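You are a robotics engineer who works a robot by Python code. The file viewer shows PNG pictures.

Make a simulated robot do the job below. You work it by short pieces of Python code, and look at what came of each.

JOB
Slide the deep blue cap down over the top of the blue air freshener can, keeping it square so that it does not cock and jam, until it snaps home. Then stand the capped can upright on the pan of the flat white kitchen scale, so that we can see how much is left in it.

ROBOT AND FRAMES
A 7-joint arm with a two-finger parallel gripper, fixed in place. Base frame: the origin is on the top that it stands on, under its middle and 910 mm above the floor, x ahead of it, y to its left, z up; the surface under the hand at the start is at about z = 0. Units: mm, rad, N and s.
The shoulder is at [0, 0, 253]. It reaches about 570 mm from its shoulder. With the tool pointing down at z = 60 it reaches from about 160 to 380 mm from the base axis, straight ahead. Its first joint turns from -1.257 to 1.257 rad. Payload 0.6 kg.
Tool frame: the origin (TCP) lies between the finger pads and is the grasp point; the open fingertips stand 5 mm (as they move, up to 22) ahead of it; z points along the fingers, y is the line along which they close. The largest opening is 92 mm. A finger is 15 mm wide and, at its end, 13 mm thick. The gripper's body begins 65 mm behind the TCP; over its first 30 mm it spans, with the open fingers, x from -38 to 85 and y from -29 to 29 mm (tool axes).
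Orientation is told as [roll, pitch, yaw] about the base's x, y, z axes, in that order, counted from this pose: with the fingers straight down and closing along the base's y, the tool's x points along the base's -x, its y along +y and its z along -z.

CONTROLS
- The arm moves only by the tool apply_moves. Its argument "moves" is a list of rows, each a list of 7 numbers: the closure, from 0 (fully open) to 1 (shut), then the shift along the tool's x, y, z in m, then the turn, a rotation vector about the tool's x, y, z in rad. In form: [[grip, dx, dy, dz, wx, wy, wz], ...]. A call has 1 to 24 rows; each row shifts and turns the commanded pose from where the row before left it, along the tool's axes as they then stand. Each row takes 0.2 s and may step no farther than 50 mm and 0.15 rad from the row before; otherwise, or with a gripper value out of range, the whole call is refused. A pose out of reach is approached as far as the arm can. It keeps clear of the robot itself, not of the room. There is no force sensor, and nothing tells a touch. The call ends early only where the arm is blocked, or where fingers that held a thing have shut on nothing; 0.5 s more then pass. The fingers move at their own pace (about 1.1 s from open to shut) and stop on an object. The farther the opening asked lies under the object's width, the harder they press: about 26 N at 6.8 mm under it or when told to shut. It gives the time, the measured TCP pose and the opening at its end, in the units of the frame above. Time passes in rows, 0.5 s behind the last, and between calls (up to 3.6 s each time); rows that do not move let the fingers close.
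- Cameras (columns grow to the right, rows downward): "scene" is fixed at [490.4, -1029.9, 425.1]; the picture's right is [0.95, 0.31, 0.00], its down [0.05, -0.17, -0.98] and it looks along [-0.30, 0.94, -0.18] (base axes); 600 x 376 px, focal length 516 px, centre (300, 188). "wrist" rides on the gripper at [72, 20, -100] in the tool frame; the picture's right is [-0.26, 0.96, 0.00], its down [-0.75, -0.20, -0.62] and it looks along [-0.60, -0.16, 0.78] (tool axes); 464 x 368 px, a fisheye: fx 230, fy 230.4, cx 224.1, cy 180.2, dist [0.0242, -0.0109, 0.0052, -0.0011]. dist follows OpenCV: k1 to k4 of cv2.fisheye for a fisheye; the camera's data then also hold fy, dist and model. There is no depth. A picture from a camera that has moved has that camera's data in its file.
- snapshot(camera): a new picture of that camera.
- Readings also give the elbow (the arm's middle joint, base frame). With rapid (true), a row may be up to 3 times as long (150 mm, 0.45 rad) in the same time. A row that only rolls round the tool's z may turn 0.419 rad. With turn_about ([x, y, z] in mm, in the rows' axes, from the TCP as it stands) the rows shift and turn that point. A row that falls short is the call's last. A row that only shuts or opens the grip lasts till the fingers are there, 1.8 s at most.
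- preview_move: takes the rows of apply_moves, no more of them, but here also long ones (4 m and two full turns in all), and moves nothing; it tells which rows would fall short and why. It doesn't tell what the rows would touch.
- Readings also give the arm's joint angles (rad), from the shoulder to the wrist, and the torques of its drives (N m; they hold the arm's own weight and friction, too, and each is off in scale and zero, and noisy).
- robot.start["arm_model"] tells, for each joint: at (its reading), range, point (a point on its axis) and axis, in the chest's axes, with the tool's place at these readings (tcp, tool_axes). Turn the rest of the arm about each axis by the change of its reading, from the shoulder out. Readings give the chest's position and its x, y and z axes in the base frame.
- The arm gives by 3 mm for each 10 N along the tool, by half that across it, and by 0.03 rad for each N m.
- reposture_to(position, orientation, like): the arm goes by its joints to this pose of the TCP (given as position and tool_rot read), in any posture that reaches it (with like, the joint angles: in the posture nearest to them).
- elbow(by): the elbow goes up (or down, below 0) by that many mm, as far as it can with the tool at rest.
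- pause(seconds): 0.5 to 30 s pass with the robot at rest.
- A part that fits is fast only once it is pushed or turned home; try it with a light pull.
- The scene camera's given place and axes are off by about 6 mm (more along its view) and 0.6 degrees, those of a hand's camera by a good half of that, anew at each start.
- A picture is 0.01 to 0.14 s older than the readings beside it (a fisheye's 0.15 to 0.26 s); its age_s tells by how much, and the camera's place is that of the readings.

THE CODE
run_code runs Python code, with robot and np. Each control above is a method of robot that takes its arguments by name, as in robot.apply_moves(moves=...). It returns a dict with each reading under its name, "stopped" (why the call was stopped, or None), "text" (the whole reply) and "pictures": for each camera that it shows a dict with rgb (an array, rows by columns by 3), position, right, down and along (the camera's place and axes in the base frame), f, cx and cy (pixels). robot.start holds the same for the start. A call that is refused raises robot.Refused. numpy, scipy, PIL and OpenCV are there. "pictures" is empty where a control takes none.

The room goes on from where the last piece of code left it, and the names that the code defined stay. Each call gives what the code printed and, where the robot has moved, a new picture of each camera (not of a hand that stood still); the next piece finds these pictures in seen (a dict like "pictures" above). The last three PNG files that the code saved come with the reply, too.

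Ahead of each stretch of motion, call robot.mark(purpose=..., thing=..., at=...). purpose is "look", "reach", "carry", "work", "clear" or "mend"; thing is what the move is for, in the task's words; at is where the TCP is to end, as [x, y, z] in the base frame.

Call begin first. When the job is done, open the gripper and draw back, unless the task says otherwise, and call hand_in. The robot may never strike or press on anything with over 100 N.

Request:
begin()

```text
The code runs in /workdir/runs/start0.
time_s: 0.0
position: [200.5, 34.9, 305.8]
tool_rot: [-0.001, 0.0, 0.0]
opening: 92.1
joint angles: [-0.143, -0.026, 0.031, 1.47, 0.007, 1.696, 0.168]
joint torques: [0.01, -2.0, 0.05, -1.37, 0.01, 0.0, 0.01]
elbow: [16.0, 1.8, 443.7]
chest position: [0.9, 1.9, 253.2]
chest axes: [[1.0, -0.0002, 0.0], [0.0002, 1.0, 0.0], [0.0, 0.0, 1.0]]
at 0 s; pictures: scene, wrist
```

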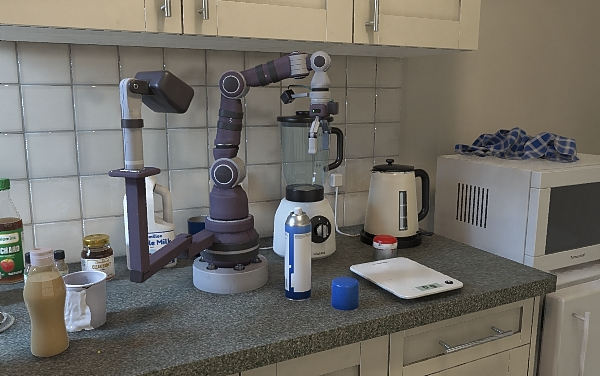

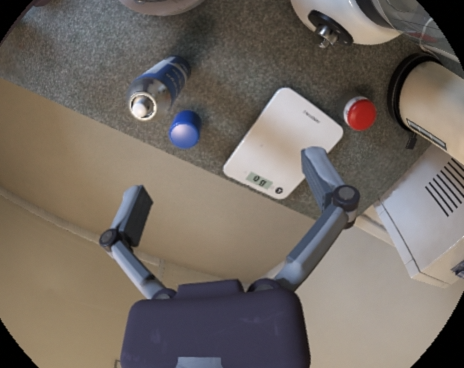

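```python
from PIL import Image
import cv2, json
s=robot.start
for k,v in s.items():
    if k!='pictures': print(k, v)
for c,p in s['pictures'].items():
    print(c,{k:(v if k!='rgb' else v.shape) for k,v in p.items()})
def save(img,name,box=None,scale=3):
    if box: img=img[box[1]:box[3],box[0]:box[2]]
    Image.fromarray(np.ascontiguousarray(img)).resize((int(img.shape[1]*scale),int(img.shape[0]*scale)),Image.BICUBIC).save(name)
save(s['pictures']['scene']['rgb'],'a.png',(260,180,480,330),6)
save(s['pictures']['wrist']['rgb'],'b.png',(100,30,400,220),4)
save(s['pictures']['scene']['rgb'],'c.png',None,2.5)
```

```text
stopped None
text time_s: 0.0
position: [200.5, 34.9, 305.8]
tool_rot: [-0.001, 0.0, 0.0]
opening: 92.1
joint angles: [-0.143, -0.026, 0.031, 1.47, 0.007, 1.696, 0.168]
joint torques: [0.01, -2.0, 0.05, -1.37, 0.01, 0.0, 0.01]
elbow: [16.0, 1.8, 443.7]
chest position: [0.9, 1.9, 253.2]
chest axes: [[1.0, -0.0002, 0.0], [0.0002, 1.0, 0.0], [0.0, 0.0, 1.0]]
time_s 0.0
position [200.5, 34.9, 305.8]
tool_rot [-0.001, 0.0, 0.0]
opening 92.1
joint angles [-0.143, -0.026, 0.031, 1.47, 0.007, 1.696, 0.168]
joint torques [0.01, -2.0, 0.05, -1.37, 0.01, 0.0, 0.01]
elbow [16.0, 1.8, 443.7]
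chest position [0.9, 1.9, 253.2]
chest axes [[1.0, -0.0002, 0.0], [0.0002, 1.0, 0.0], [0.0, 0.0, 1.0]]
arm_model {'at': [-0.14242, -0.02566, 0.03211, 1.46992, 0.00733, 1.69733, 0.16755], 'range': [[-1.20428, 1.20428], [-1.46608, 2.05949], [-2.56563, 2.56563], [0.03491, 2.56563], [-1.46608, 1.46608], [-2.00713, 2.00713], [-3.00197, 3.00197]], 'point': [[0.0, 0.0, -103.0], [0.0, 0.0, 0.0], [-1.4, -0.2, 57.0], [17.4, 3.2, 190.5], [154.2, 27.4, 231.0], [200.3, 35.2, 236.9], [200.3, 35.2, 178.9]], 'axis': [[0.0, 0.0, -1.0], [-0.1419, 0.9899, 0.0], [-0.0254, -0.0036, 0.9997], [-0.1737, 0.9848, -0.0008], [0.1244, 0.0211, -0.992], [-0.1666, 0.986, 0.0001], [0.0, 0.0001, -1.0]], 'slides': [False, False, False, False, False, False, False], 'tcp': [200.3, 35.2, 52.9], 'tool_axes': [[-1.0, 0.0002, 0.0], [0.0002, 1.0, 0.0001], [0.0, 0.0001, -1.0]]}
scene {'position': array([  490.4, -1029.9,   425.1]), 'right': array([0.952, 0.306, 0.   ]), 'down': array([ 0.0536, -0.1669, -0.9845]), 'along': array([-0.3012,  0.9373, -0.1753]), 'f': 516.5, 'cx': 300.0, 'cy': 188.0, 'age_s': 0.048, 'rgb': (376, 600, 3)}
wrist {'position': array([128. ,  54.9, 405.4]), 'right': array([2.636e-01, 9.647e-01, 1.000e-04]), 'down': array([ 0.7524, -0.2057,  0.6257]), 'along': array([ 0.6035, -0.1649, -0.7801]), 'f': 230.0, 'cx': 224.1, 'cy': 180.2, 'fy': 230.4, 'dist': array([ 0.0242, -0.0109,  0.0052, -0.0011]), 'model': 'fisheye', 'age_s': 0.156, 'rgb': (368, 464, 3)}
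at 0 s; pictures: a.png, b.png, c.png
```

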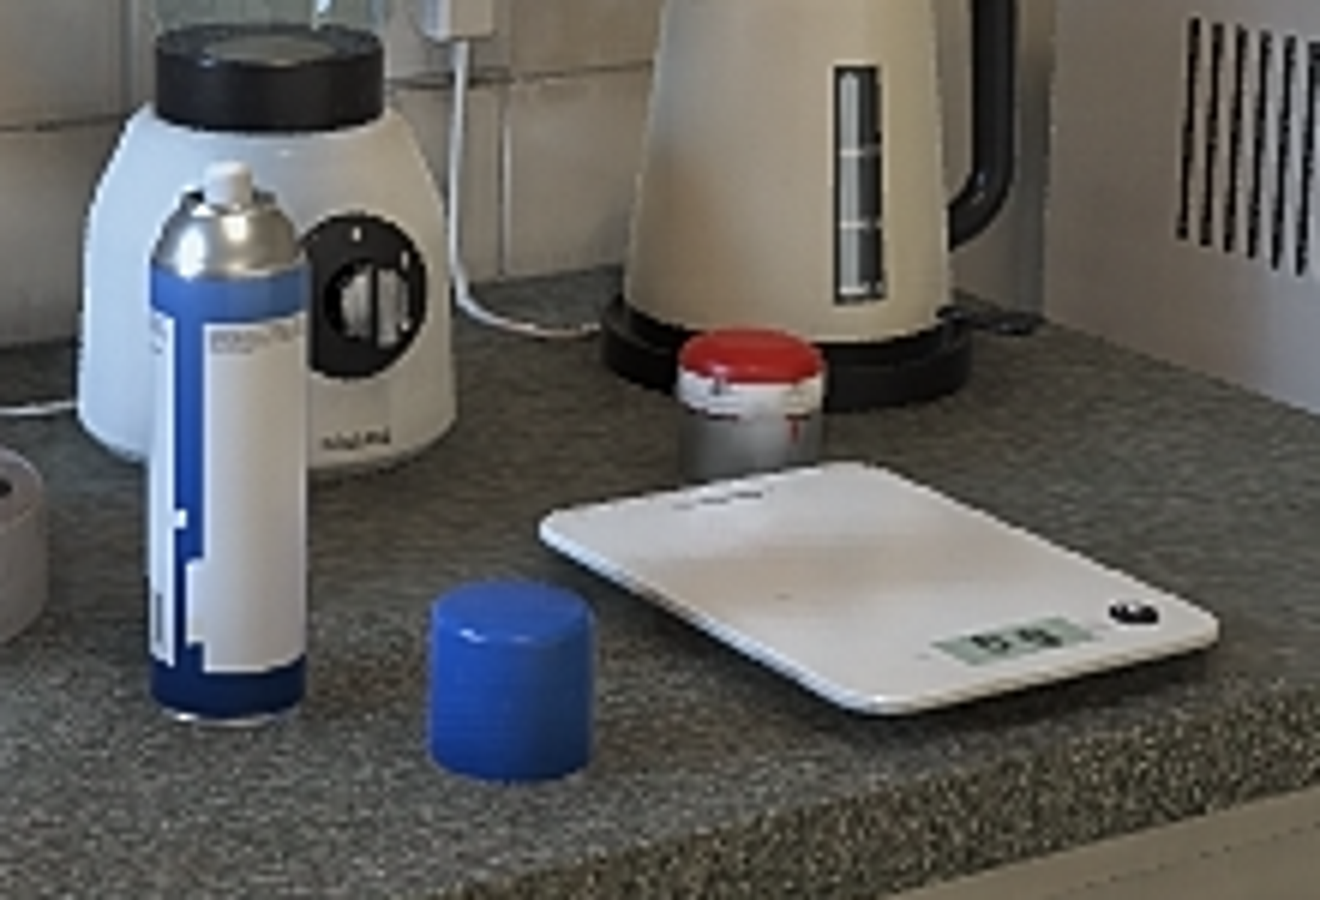

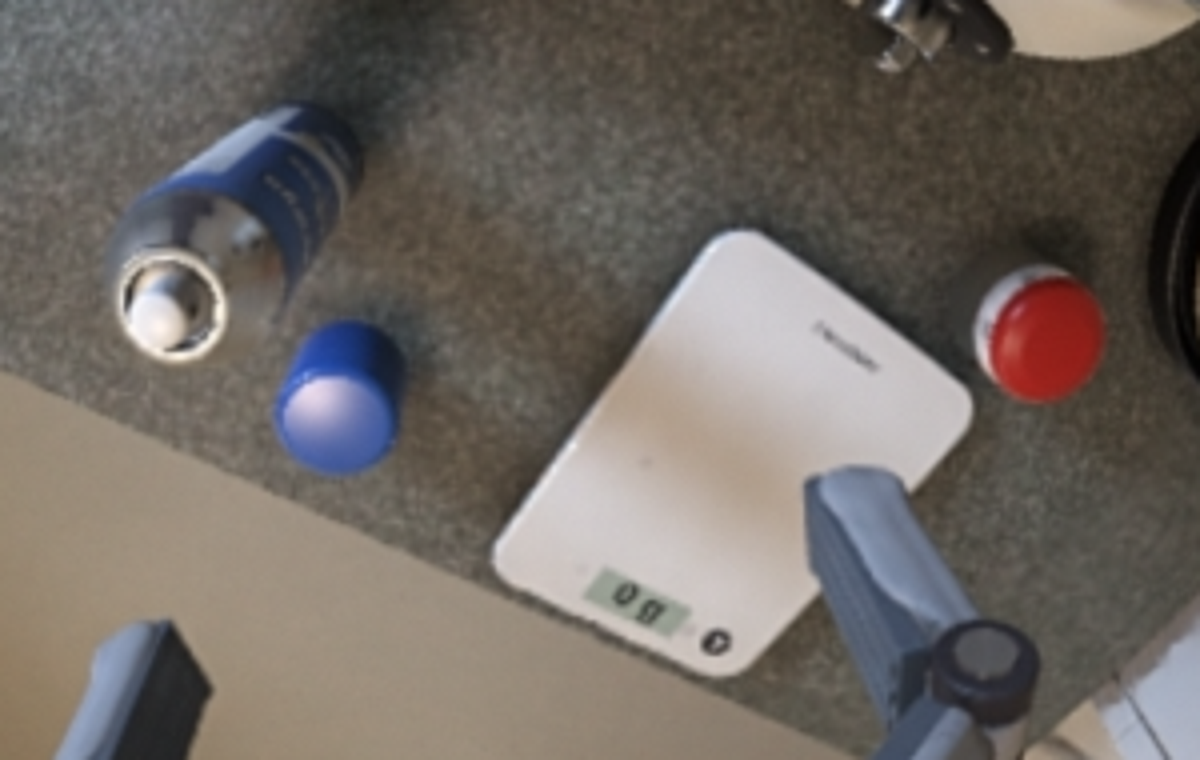

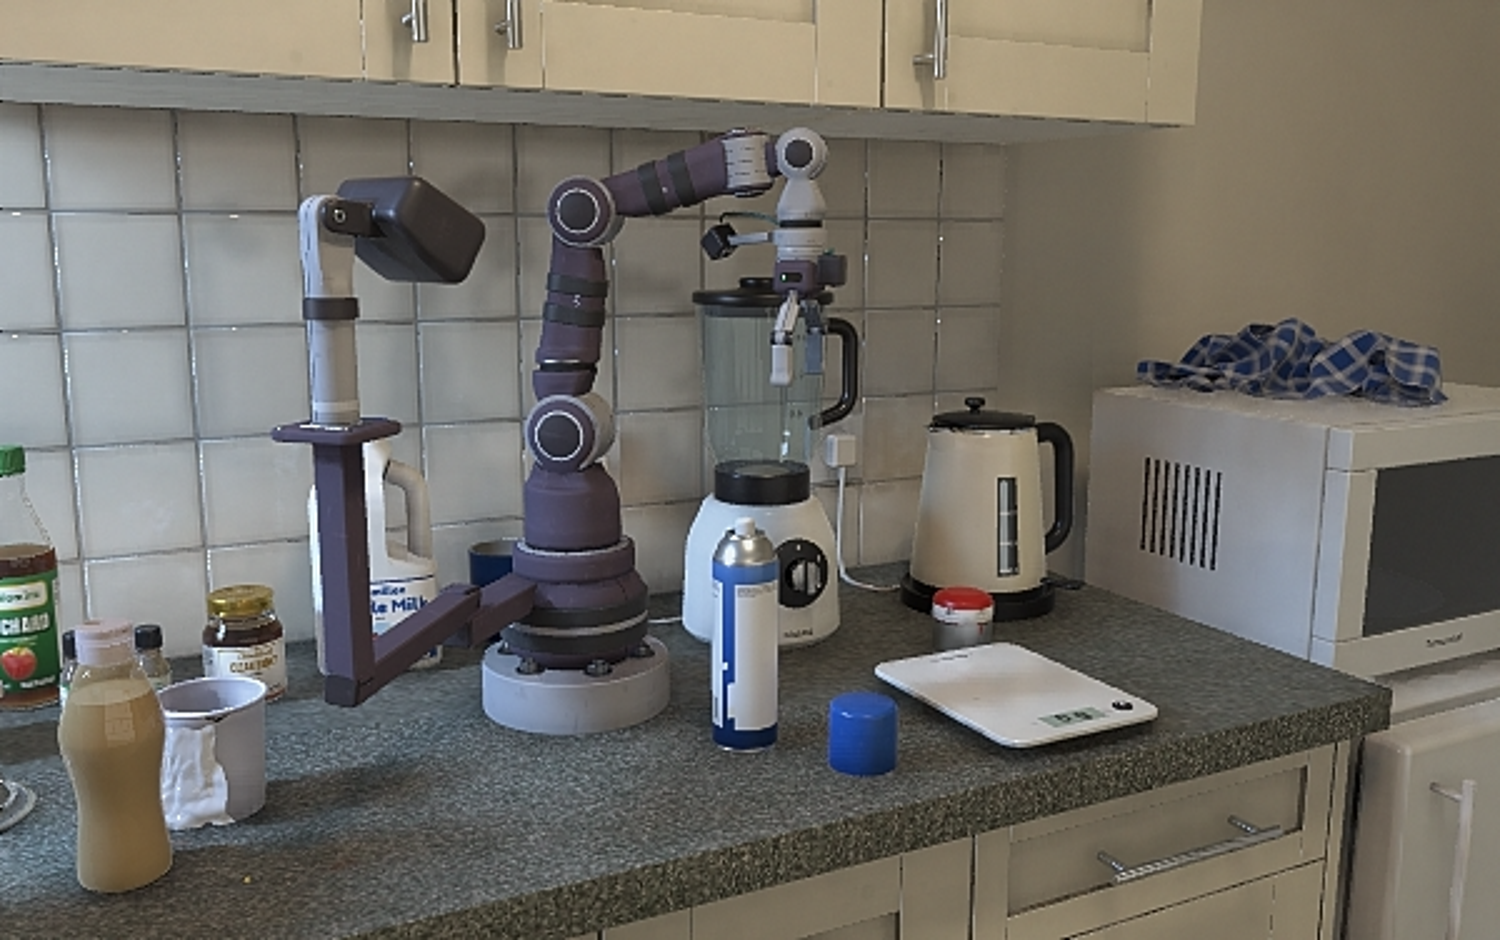

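```python
from scipy.spatial.transform import Rotation as Rot
from scipy.optimize import least_squares
np.set_printoptions(precision=3,suppress=True,linewidth=150)
def camR(p): return np.stack([p['right'],p['down'],p['along']],1)
def ray(p,u,v):
    if p.get('model')=='fisheye':
        x=(u-p['cx'])/p['f']; y=(v-p['cy'])/p['fy']; td=np.hypot(x,y); t=td; k=p['dist']
        for _ in range(20):
            t=td/(1+k[0]*t**2+k[1]*t**4+k[2]*t**6+k[3]*t**8)
        d=np.array([np.sin(t)*x/td,np.sin(t)*y/td,np.cos(t)])
    else:
        d=np.array([(u-p['cx'])/p['f'],(v-p['cy'])/p['f'],1.]); d/=np.linalg.norm(d)
    d=camR(p)@d
    return d/np.linalg.norm(d)
def proj(p,X):
    X=np.atleast_2d(X).astype(float); c=(X-p['position'])@camR(p)
    if p.get('model')=='fisheye':
        r=np.hypot(c[:,0],c[:,1]); t=np.arctan2(r,c[:,2]);k=p['dist']
        td=t*(1+k[0]*t**2+k[1]*t**4+k[2]*t**6+k[3]*t**8)
        return np.stack([p['cx']+p['f']*td*c[:,0]/r,p['cy']+p['fy']*td*c[:,1]/r],1)
    return np.stack([p['cx']+p['f']*c[:,0]/c[:,2],p['cy']+p['f']*c[:,1]/c[:,2]],1)
def onz(p,u,v,z):
    d=ray(p,u,v); return p['position']+d*(z-p['position'][2])/d[2]
def tri(*obs):
    A=np.zeros((3,3));b=np.zeros(3)
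    for p,u,v in obs:
        d=ray(p,u,v);M=np.eye(3)-np.outer(d,d);A+=M;b+=M@p['position']
    X=np.linalg.solve(A,b)
    return X,[np.linalg.norm(np.cross(X-p['position'],ray(p,u,v))) for p,u,v in obs]
S0=s['pictures']['scene'];W0=s['pictures']['wrist']
def sa(x,y): return (260+x/6-.5,180+y/6-.5)
def wb(x,y): return (100+x/4-.5,30+y/4-.5)
print('nozzle',tri((S0,*sa(227,168)),(W0,*wb(158,320))))
print('cap top',tri((S0,*sa(512,610)),(W0,*wb(336,425))))
print('cap bottom front',onz(S0,*sa(512,782),0))
print('can bottom front',onz(S0,*sa(228,725),0))
for a,b in [((537,527),(742,225)),((858,461),(978,408)),((1222,625),(725,682)),((875,708),(488,565))]:
    print('scale',tri((S0,*sa(*a)),(W0,*wb(*b))))
print('red top',tri((S0,*sa(751,350)),(W0,*wb(1048,342))))
print('button',tri((S0,*sa(1133,612)),(W0,*wb(715,641))))
print(proj(S0,[[200.5,34.9,305.8],[0,0,0],[0,0,253]]))
```

```text
nozzle (array([174.336, -46.377, 201.1  ]), [np.float64(5.463579133013031), np.float64(5.4635791330130035)])
cap top (array([278.315, -60.021,  60.686]), [np.float64(5.042452768266459), np.float64(5.042452768266462)])
cap bottom front [275.599 -65.541   0.   ]
can bottom front [169.297 -47.959   0.   ]
scale (array([246.531, 125.447,  26.489]), [np.float64(5.2827058324284115), np.float64(5.282705832428389)])
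scale (array([357.161, 230.913,  32.675]), [np.float64(3.3806237897856866), np.float64(3.3806237897856883)])
scale (array([503.365,  84.706,  30.548]), [np.float64(3.648725405854173), np.float64(3.648725405854232)])
scale (array([392.855, -24.314,  26.323]), [np.float64(2.670967631691407), np.float64(2.6709676316914233)])
red top (array([308.2  , 247.691,  71.14 ]), [np.float64(2.352139605791955), np.float64(2.35213960579194)])
button (array([471.709,  82.848,  31.389]), [np.float64(2.1891885991707247), np.float64(2.1891885991706936)])
[[323.271 152.609]
 [234.017 283.83 ]
 [231.457 175.014]]
at 0 s; pictures: none, as the robot has not moved
```

```python
save(S0['rgb'],'a.png',(275,200,375,320),10)
save(W0['rgb'],'b.png',(115,45,225,160),10)
save(S0['rgb'],'c.png',(270,45,360,165),10)
```

```text
at 0 s; pictures: a.png, b.png, c.png
```

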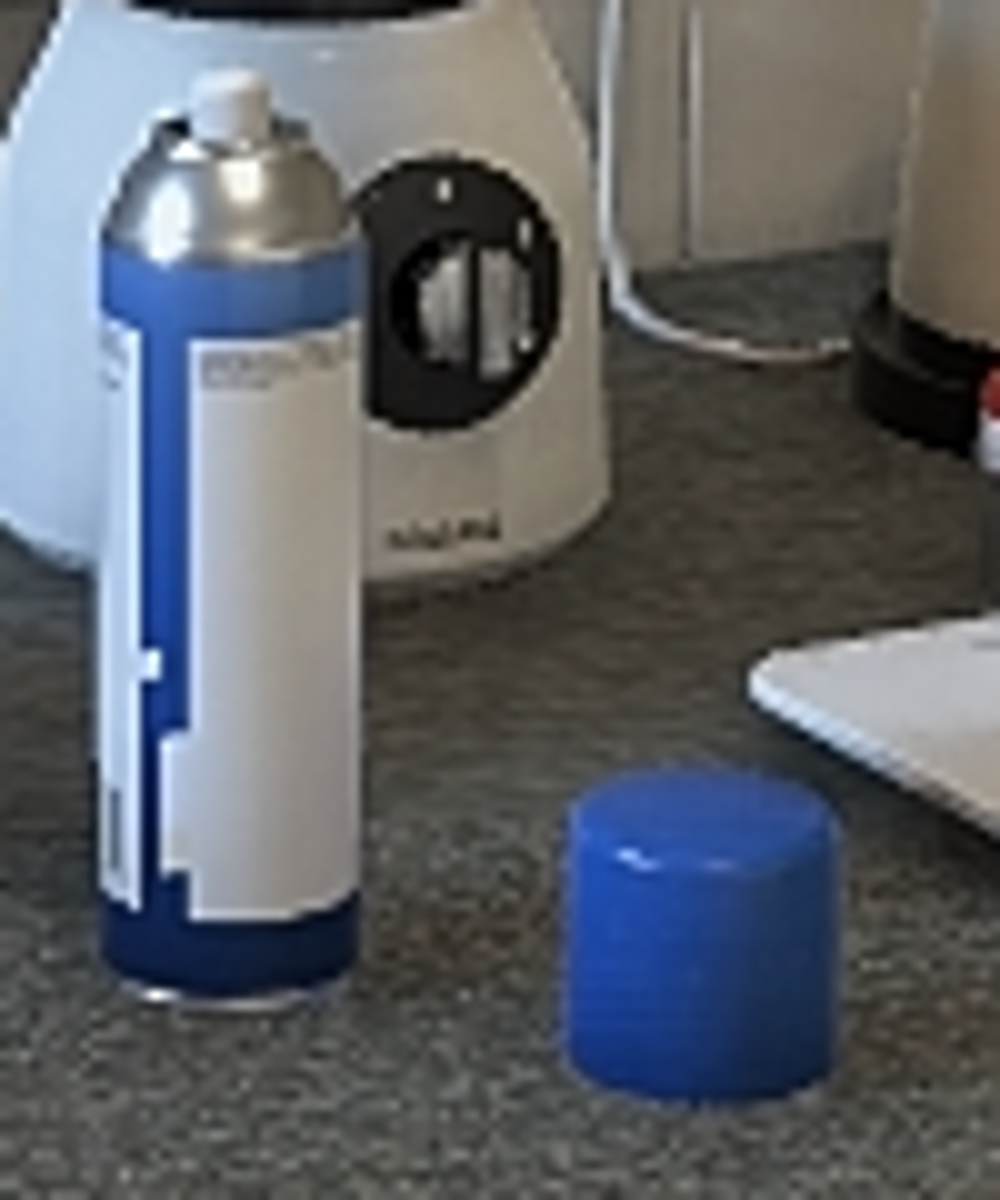

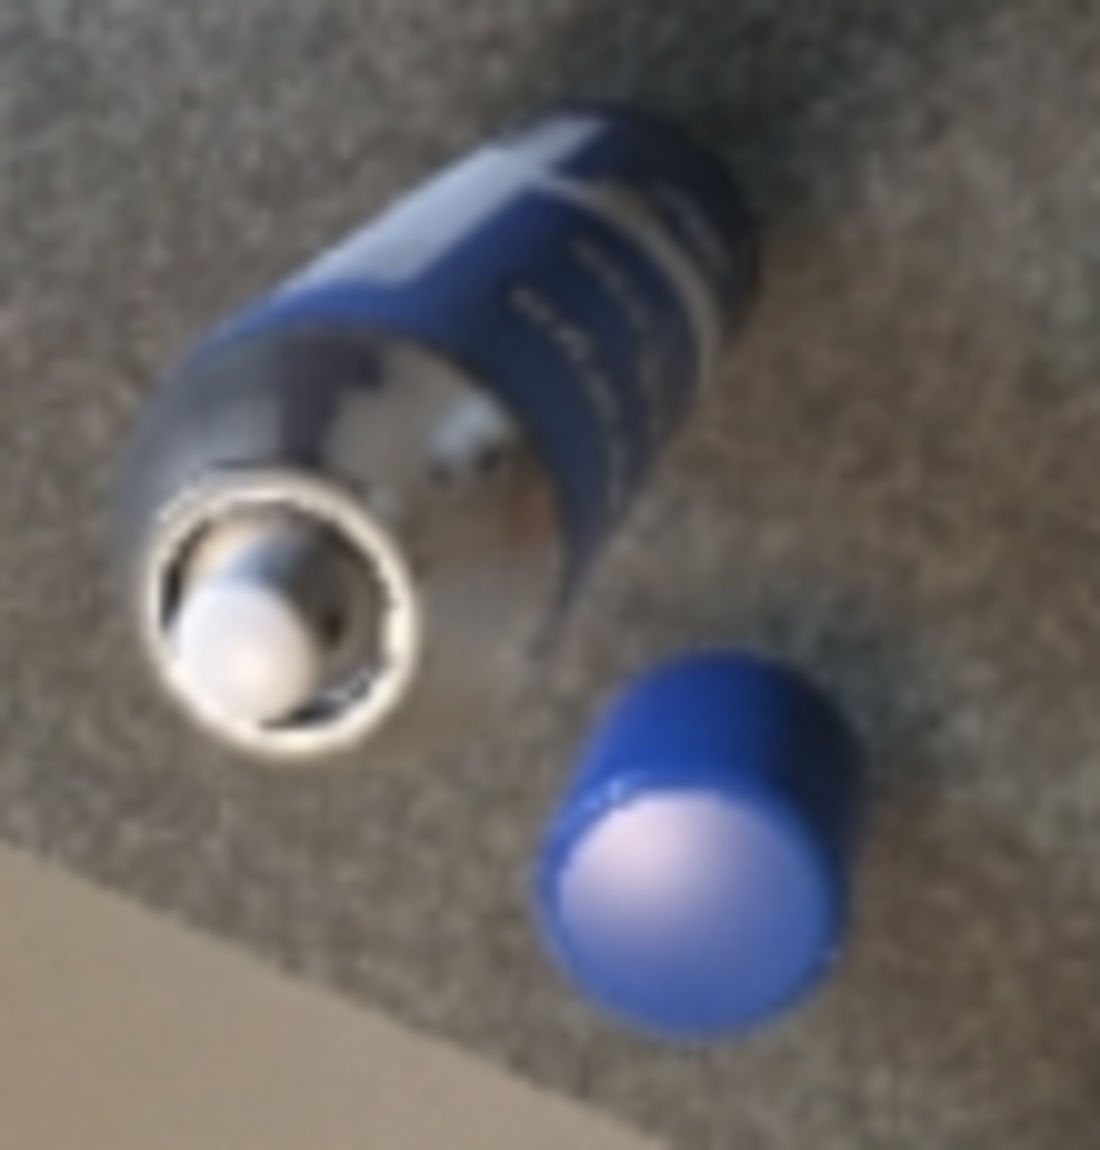

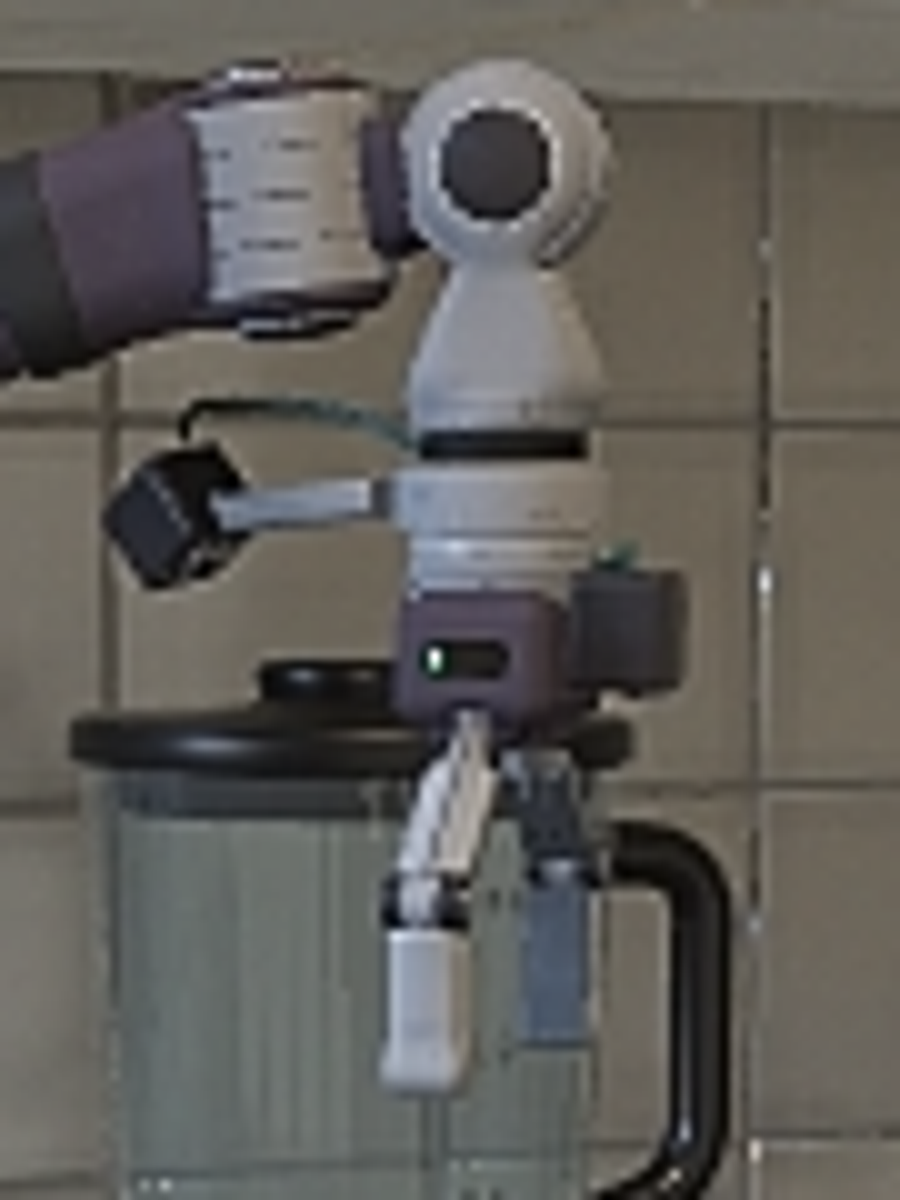

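```python
R0=np.diag([-1.,1,-1])
def toolR(rpy): return Rot.from_euler('xyz',rpy).as_matrix()@R0
def pose(r): return np.array(r['position'],float),toolR(r['tool_rot'])
def corr(p,e):
    q=dict(p);R=camR(p);U,_,Vt=np.linalg.svd(R);R=U@Vt
    q['position']=p['position']+R@e[:3];R2=R@Rot.from_rotvec(e[3:6]).as_matrix()
    q['right'],q['down'],q['along']=R2.T
    return q
def circ(c,r,R=np.eye(3),n=180):
    a=np.linspace(0,2*np.pi,n,endpoint=False)
    return np.asarray(c,float)+r*(np.outer(np.cos(a),R[:,0])+np.outer(np.sin(a),R[:,1]))
def dpoly(P,q):
    # signed distance of pts q to closed convex polygon P (positive outside)
    q=np.atleast_2d(q);A=P;B=np.roll(P,-1,0);E=B-A;L=(E**2).sum(1)+1e-12
    t=np.clip(((q[:,None]-A)*E).sum(2)/L,0,1);C=A+t[...,None]*E;D=np.linalg.norm(q[:,None]-C,axis=2)
    i=D.argmin(1);k=np.arange(len(q));c=P.mean(0)
    N=np.stack([E[i,1],-E[i,0]],1);N*=np.sign((N*(C[k,i]-c)).sum(1))[:,None]
    return D[k,i]*np.sign(((q-C[k,i])*N).sum(1))
from scipy.spatial import ConvexHull
def hull(p,rings):
    P=proj(p,np.vstack(rings));return P[ConvexHull(P).vertices]
def A_(pts,o,sc=10): return np.array(pts,float)/sc+np.array(o)-.5
oS=(275,200);oW=(115,45);oG=(270,45)
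capS=A_([(567,850),(565,1040),(620,1092),(700,1105),(790,1090),(838,1040),(842,850),(800,778),(705,763),(615,778)],oS)
capW=A_([(535,880),(570,975),(690,1037),(800,995),(850,900),(862,780),(820,690),(730,650),(630,685),(570,780)],oW)
canS=A_([(101,300),(99,700),(100,930),(360,930),(362,700),(365,350),(230,1010)],oS)
canW=A_([(250,310),(400,205),(500,138),(600,102),(700,140),(760,260),(690,410),(610,550)],oW)
shW=A_([(230,340),(330,322),(440,350),(520,420),(560,520)],oW)
shS=A_([(130,255),(230,268),(330,255)],oS)
ringW=A_([(143,600),(180,510),(260,474),(360,510),(417,630),(385,718),(295,755),(190,710)],oW)
ringS=A_([(153,130),(310,132)],oS)
baseS=np.array([(482,690),(483,712),(520,731),(575,736),(630,729),(669,700),(669,670)])/2.5-.5
pairs=[(sa(537,527),wb(742,225)),(sa(1133,612),wb(715,641)),(sa(751,350),wb(1048,342)),(sa(1015,641),wb(637,602)),(sa(722,499),wb(846,346)),(sa(783,597),wb(646,462)),(A_([(231,82)],oS)[0],A_([(246,655)],oW)[0])][1:]
def res(x):
    Sc=corr(S0,x[:6]);Wc=corr(W0,x[6:12]);cx,cy,cr,ch,kx,ky,kr,kh,rr,rz,br=x[12:23]
    r=[x[:3]/[4,4,8],x[3:6]/.008,x[6:9]/2.5,x[9:12]/.005]
    cap=[circ([cx,cy,0],cr),circ([cx,cy,ch-3],cr),circ([cx,cy,ch],cr-3)]
    can=[circ([kx,ky,0],kr-2),circ([kx,ky,4],kr),circ([kx,ky,kh],kr)]
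    r+=[dpoly(hull(Sc,cap),capS)/.4,dpoly(hull(Wc,cap),capW)/.4,dpoly(hull(Sc,can),canS)/.4,dpoly(hull(Wc,can),canW)/.6]
    r+=[dpoly(proj(Wc,can[2]),shW)/.6,dpoly(proj(Sc,can[2]),shS)/.5]
    ring=circ([kx,ky,rz],rr);r+=[dpoly(proj(Wc,ring),ringW)/.4,dpoly(proj(Sc,ring),ringS)/.5]
    r+=[dpoly(hull(Sc,[circ([0,0,0],br),circ([0,0,45],br)]),baseS)/.8]
    r+=[(proj(Sc,[[200.5,34.9+46,300.8],[200.5,34.9-56,300.8]])-A_([(555,1045),(425,1090)],oG)).ravel()/.7]
    for i,(a,b) in enumerate(pairs):
        X=x[23+3*i:26+3*i];r+=[(proj(Sc,X)[0]-a)/.5,(proj(Wc,X)[0]-b)/.5]
    r+=[(X[:2]-[kx,ky])/.3]
    return np.concatenate(r)
x0=np.r_[np.zeros(12),275,-45,27,55,170,-35,26,165,15,188,80,np.concatenate([tri((S0,*a),(W0,*b))[0] for a,b in pairs])]
f=least_squares(res,x0,x_scale='jac');x=f.x;sd=np.sqrt(np.diag(np.linalg.inv(f.jac.T@f.jac)))
print(f.cost,len(f.fun));print(x[:6],x[6:12]);print('cap',x[12:16],sd[12:16]);print('can',x[16:23],sd[16:23]);print(x[23:].reshape(-1,3))
eS=x[:6].copy();eW=x[6:12].copy();X1=x.copy()
Wc=corr(W0,eW);Sc=corr(S0,eS)
for b in [(735,212),(988,405),(730,692),(478,568)]: print(onz(Wc,*wb(*b),20))
```

```text
14.22991306948765 102
[ 0.842  1.832 -3.97  -0.006  0.007 -0.   ] [ 0.43  -4.361 -1.573 -0.002  0.     0.   ]
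cap [282.729 -60.584  27.341  52.174] [1.18  2.073 0.258 0.697]
can [178.472 -47.422  27.509 160.239  15.698 181.042  85.741] [1.002 1.903 0.274 0.782 0.191 1.034 1.032]
[[481.352  85.659  19.344]
 [315.616 259.07   55.643]
 [442.305  47.066  18.062]
 [318.498 171.475  17.767]
 [357.616  66.827  17.883]
 [178.458 -47.416 191.687]]
[243.811 127.777  20.   ]
[364.332 245.453  20.   ]
[524.314  90.136  20.   ]
[396.99  -29.102  20.   ]
at 0 s; pictures: none, as the robot has not moved
```

```python
from scipy.spatial.transform import Slerp
from math import comb
TILT=np.radians(14)
def ori(yaw,tilt=TILT): return toolR([0,-tilt,np.radians(yaw)])
cmdP=np.array([200.3,35.1,305.9]);cmdR=R0.copy()
def path(P0,Ra,ctrl,Rb,n,g0,g1=None,rot_end=1.0,rot_start=0.0):
    pts=[np.array(P0,float)]+[np.array(c,float) for c in ctrl];m=len(pts)-1
    sl=Slerp([0,1],Rot.from_matrix([Ra,Rb]));out=[];g1=g0 if g1 is None else g1
    for i in range(1,n+1):
        t=i/n;t=0.35*t+0.65*t*t*(3-2*t)
        P=sum(comb(m,k)*t**k*(1-t)**(m-k)*pts[k] for k in range(m+1))
        out.append((g0+(g1-g0)*t,P,sl(float(np.clip((t-rot_start)/(rot_end-rot_start),0,1))).as_matrix()))
    return out
def rows(P,R,wps):
    o=[]
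    for g,P2,R2 in wps:
        o.append([float(np.clip(g,0,1))]+(R.T@(P2-P)/1000).tolist()+Rot.from_matrix(R.T@R2).as_rotvec().tolist());P,R=P2,R2
    return o
log=[]
def go(wps):
    global cmdP,cmdR
    r=robot.apply_moves(moves=rows(cmdP,cmdR,wps));cmdP,cmdR=wps[-1][1].copy(),wps[-1][2].copy()
    print(r['text']);print('stopped',r['stopped'],'cmd',cmdP,Rot.from_matrix(cmdR@R0.T).as_euler('xyz'));log.append(r);return r
print(ori(0)[:,2])
A=np.array
w=[(0,A([282.7,-60.6,90]),ori(-47)),(0,A([282.7,-60.6,30]),ori(-47)),(0,A([282.7,-60.6,240]),ori(-47)),(0,A([178.5,-47.4,240]),ori(18)),(0,A([178.5,-47.4,165]),ori(18)),(0,A([178.5,-47.4,230]),ori(18)),(0,A([365,122,230]),ori(18)),(0,A([365,122,195]),ori(18))]
print(robot.preview_move(moves=rows(cmdP,cmdR,w))['text'])
```

```text
[ 0.242  0.    -0.97 ]
every row is in reach
at 0 s; pictures: scene, wrist
```

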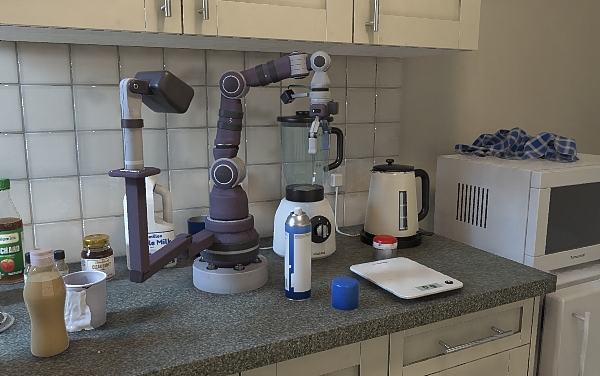

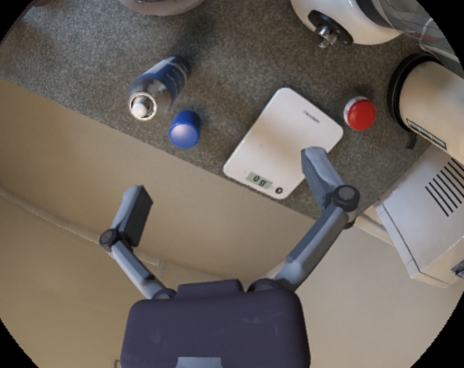

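```python
CAN=A([178.5,-47.4])
sph=[((0,sy*53,z),10) for sy in(-1,1) for z in(0,-15)]+[((0,sy*55,-33),12) for sy in(-1,1)]+[((0,sy*35,-55),12) for sy in(-1,1)]+[((0,0,-80),40),((78,22,-108),24),((0,0,-130),28),((0,0,-184),32)]
def clear(wps,top=192):
    o=[]
    for g,P,R in wps:
        d=[]
        for c,r in sph:
            X=P+R@A(c);d.append(np.hypot(max(np.linalg.norm(X[:2]-CAN)-27.5,0),max(X[2]-top,0))-r)
        o.append(min(d))
    return A(o)
w=path(cmdP,cmdR,[[280,-45,270],[282.7,-60.6,180],[282.7,-60.6,88]],ori(-47),12,0,0,rot_end=0.85)
print(clear(w));print(A([[np.linalg.norm(r[1:4]),np.linalg.norm(r[4:])] for r in rows(cmdP,cmdR,w)]).T)
assert clear(w).min()>20
robot.mark(purpose='reach',thing='deep blue cap',at=[282.7,-60.6,28])
r1=go(w)
```

```text
[99.631 91.987 81.909 70.493 58.928 49.473 45.797 37.962 27.981 23.398 23.487 23.506]
[[0.015 0.021 0.025 0.026 0.027 0.028 0.028 0.027 0.026 0.022 0.018 0.012]
 [0.042 0.065 0.083 0.097 0.106 0.11  0.11  0.106 0.097 0.039 0.    0.   ]]
time_s: 2.9
position: [282.8, -59.2, 87.4]
tool_rot: [0.0, -0.244, -0.818]
opening: 92.1
joint angles: [-0.375, 0.649, -0.663, 1.923, -0.257, 0.464, 0.817]
joint torques: [0.1, -3.04, -0.86, -0.94, 0.13, -0.14, 0.0]
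elbow: [124.1, 35.0, 394.9]
joints allow a turn about the tool's z of: [2.269, -4.014]
chest position: [0.9, 1.9, 253.2]
chest axes: [[1.0, 0.0, 0.0], [0.0, 1.0, 0.0], [0.0, 0.0, 1.0]]
stopped None cmd [282.7 -60.6  88. ] [ 0.    -0.244 -0.82 ]
at 3 s; pictures: scene, wrist
```

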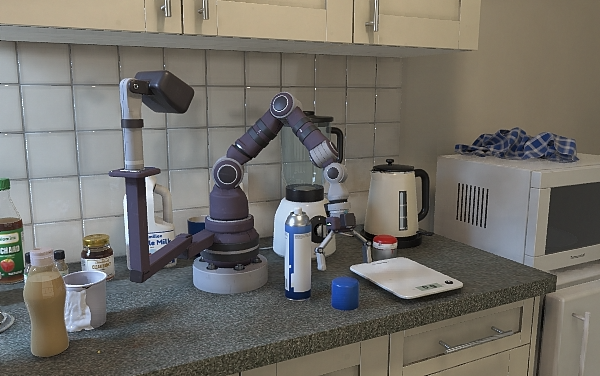

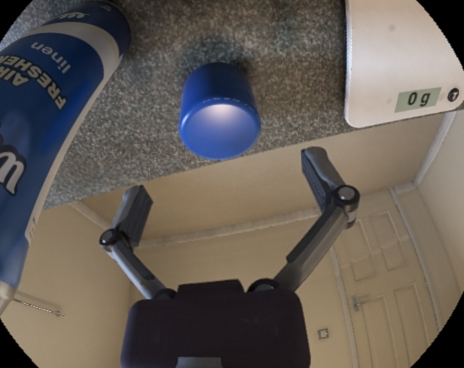

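```python
S1=seen['scene'];W1=seen['wrist']
print({k:v for k,v in W1.items() if k!='rgb'}); print(r1['pictures'].keys())
def over(p,curves,name,box,sc,pts=None,gain=1.0):
    im=np.clip(p['rgb'][box[1]:box[3],box[0]:box[2]].astype(float)*gain,0,255).astype(np.uint8)
    im=cv2.resize(im,None,fx=sc,fy=sc,interpolation=cv2.INTER_CUBIC)
    T=lambda c:((np.asarray(c)+.5-box[:2])*sc-.5)
    for c in curves: cv2.polylines(im,[np.round(T(c)*16).astype(np.int32)],True,(0,255,0),1,cv2.LINE_AA,4)
    if pts is not None:
        for q in T(pts): cv2.circle(im,tuple(np.round(q*16).astype(int).tolist()),24,(255,0,0),-1,cv2.LINE_AA,4)
    Image.fromarray(im).save(name)
cx,cy,cr,ch,kx,ky,kr,kh,rr,rz,br=X1[12:23]
cap=[circ([cx,cy,0],cr),circ([cx,cy,ch-3],cr),circ([cx,cy,ch],cr-3)]
can=[circ([kx,ky,0],kr-2),circ([kx,ky,4],kr),circ([kx,ky,kh],kr)]
P,R=pose(r1)
pads=[A([[7.5,sy*46,5],[-7.5,sy*46,5],[-7.5,sy*46,-28],[7.5,sy*46,-28]])@R.T+P for sy in(-1,1)]
Wc=corr(W1,eW);Sc=corr(S1,eS)
over(Wc,[proj(Wc,c) for c in cap+can+pads],'a.png',(60,0,380,240),4,gain=1.3)
over(Sc,[proj(Sc,c) for c in cap+can+pads],'b.png',(275,195,385,320),9,gain=1.3)
save(W1['rgb'],'c.png',(165,50,275,170),10)
```

```text
{'position': array([230.9,  24.3, 167.8]), 'right': array([0.879, 0.472, 0.064]), 'down': array([ 0.245, -0.564,  0.788]), 'along': array([ 0.408, -0.677, -0.612]), 'f': 230.0, 'cx': 224.1, 'cy': 180.2, 'fy': 230.4, 'dist': array([ 0.024, -0.011,  0.005, -0.001]), 'model': 'fisheye', 'age_s': 0.167}
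dict_keys([])
at 3 s; pictures: a.png, b.png, c.png
```

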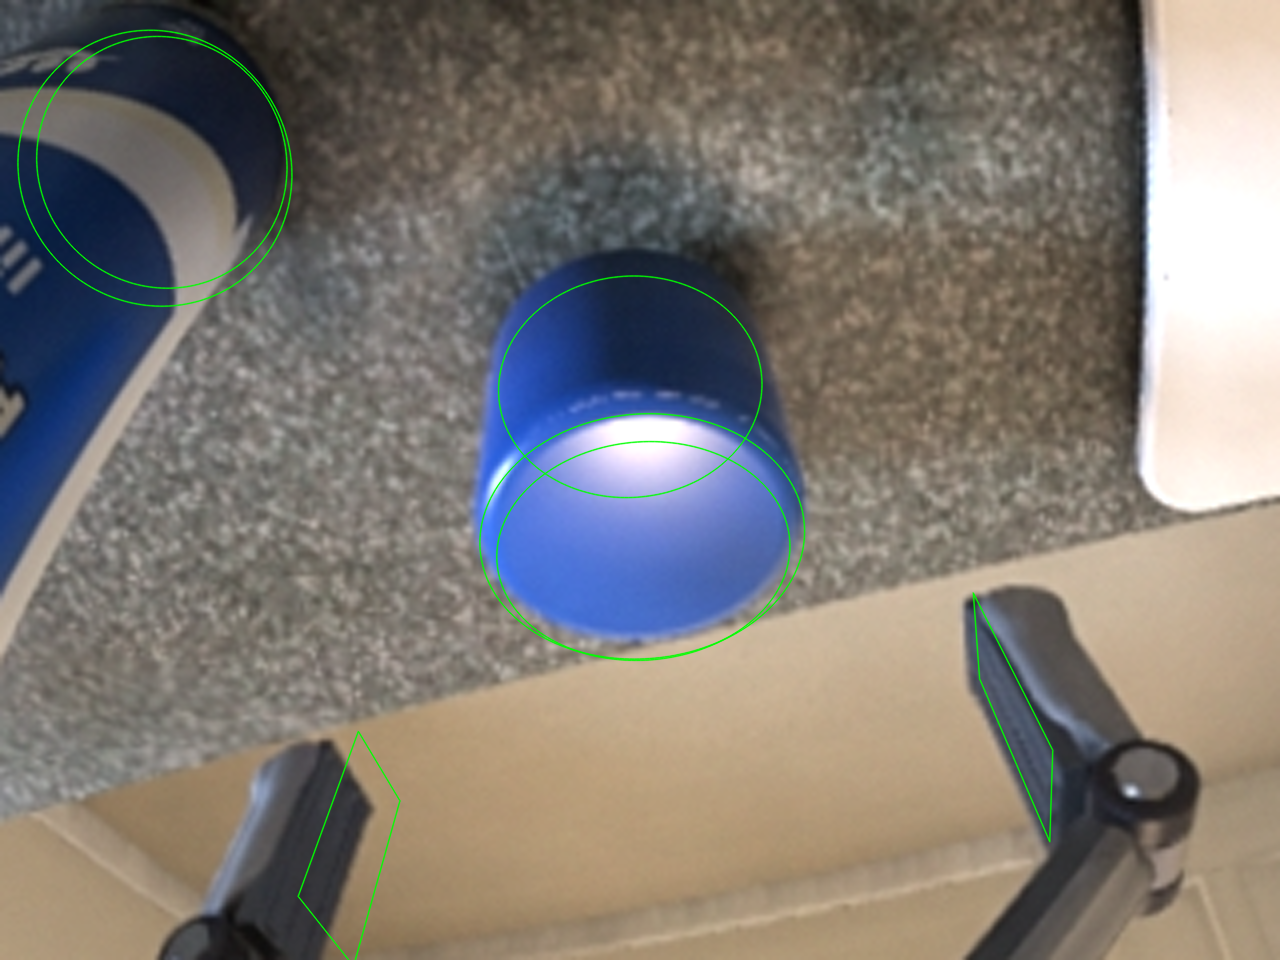

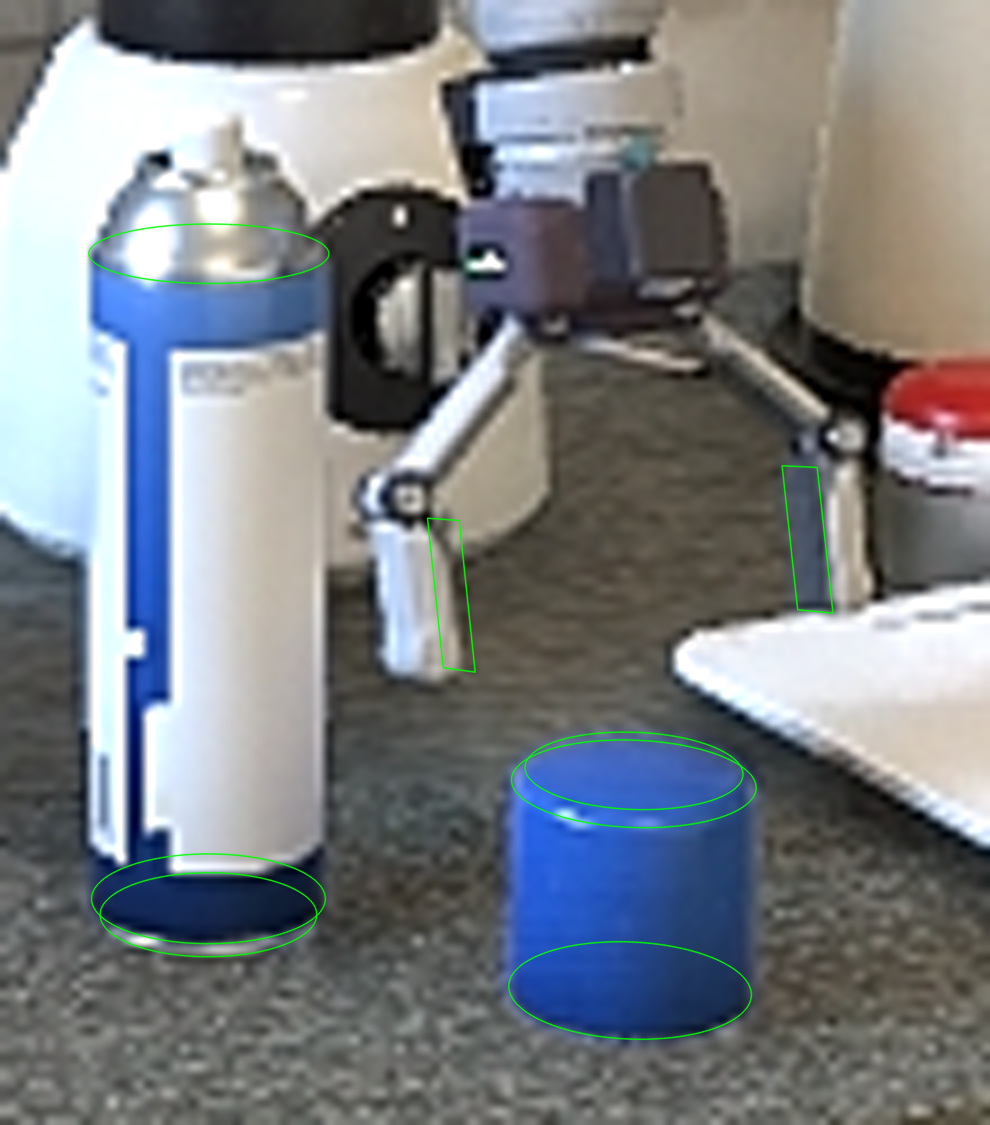

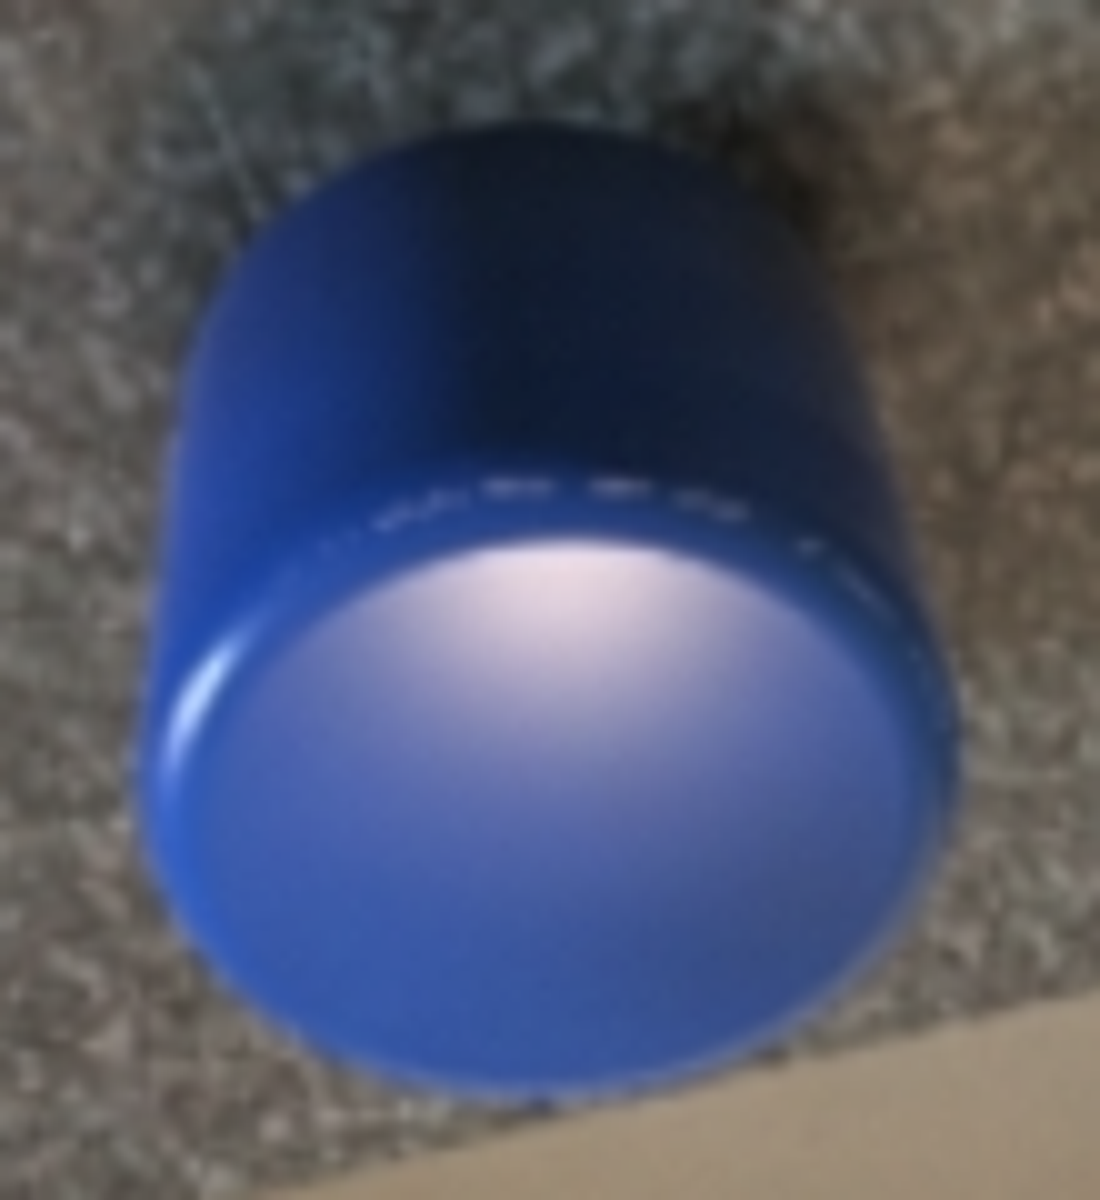

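```python
from scipy.ndimage import map_coordinates,gaussian_filter
def samp(img,q): return np.stack([map_coordinates(img[...,c].astype(float),[q[...,1],q[...,0]],order=1,mode='nearest') for c in range(3)],-1)
def ortho(p,x0,x1,y0,y1,z,st=1.):
    xs=np.arange(x0,x1,st);ys=np.arange(y0,y1,st);Xg,Yg=np.meshgrid(xs,ys)
    q=proj(p,np.stack([Xg.ravel(),Yg.ravel(),np.full(Xg.size,z)],1)).reshape(*Xg.shape,2).astype(np.float32)
    return cv2.remap(p['rgb'],q[...,0],q[...,1],cv2.INTER_CUBIC)
o0=ortho(corr(W0,eW),150,400,-200,60,0,.5);o1=ortho(corr(W1,eW),150,400,-200,60,0,.5)
save(np.hstack([o0,o1])[::-1],'a.png',None,1.5)
g=lambda im,k:np.clip(255*(im/255.)**k,0,255).astype(np.uint8)
save(np.hstack([g(W1['rgb'][175:255,95:165],.7),g(W1['rgb'][140:220,295:365],.7)]),'b.png',None,10)
save(g(W1['rgb'],.7),'c.png',(0,0,160,320),4)
```

```text
at 3 s; pictures: a.png, b.png, c.png
```

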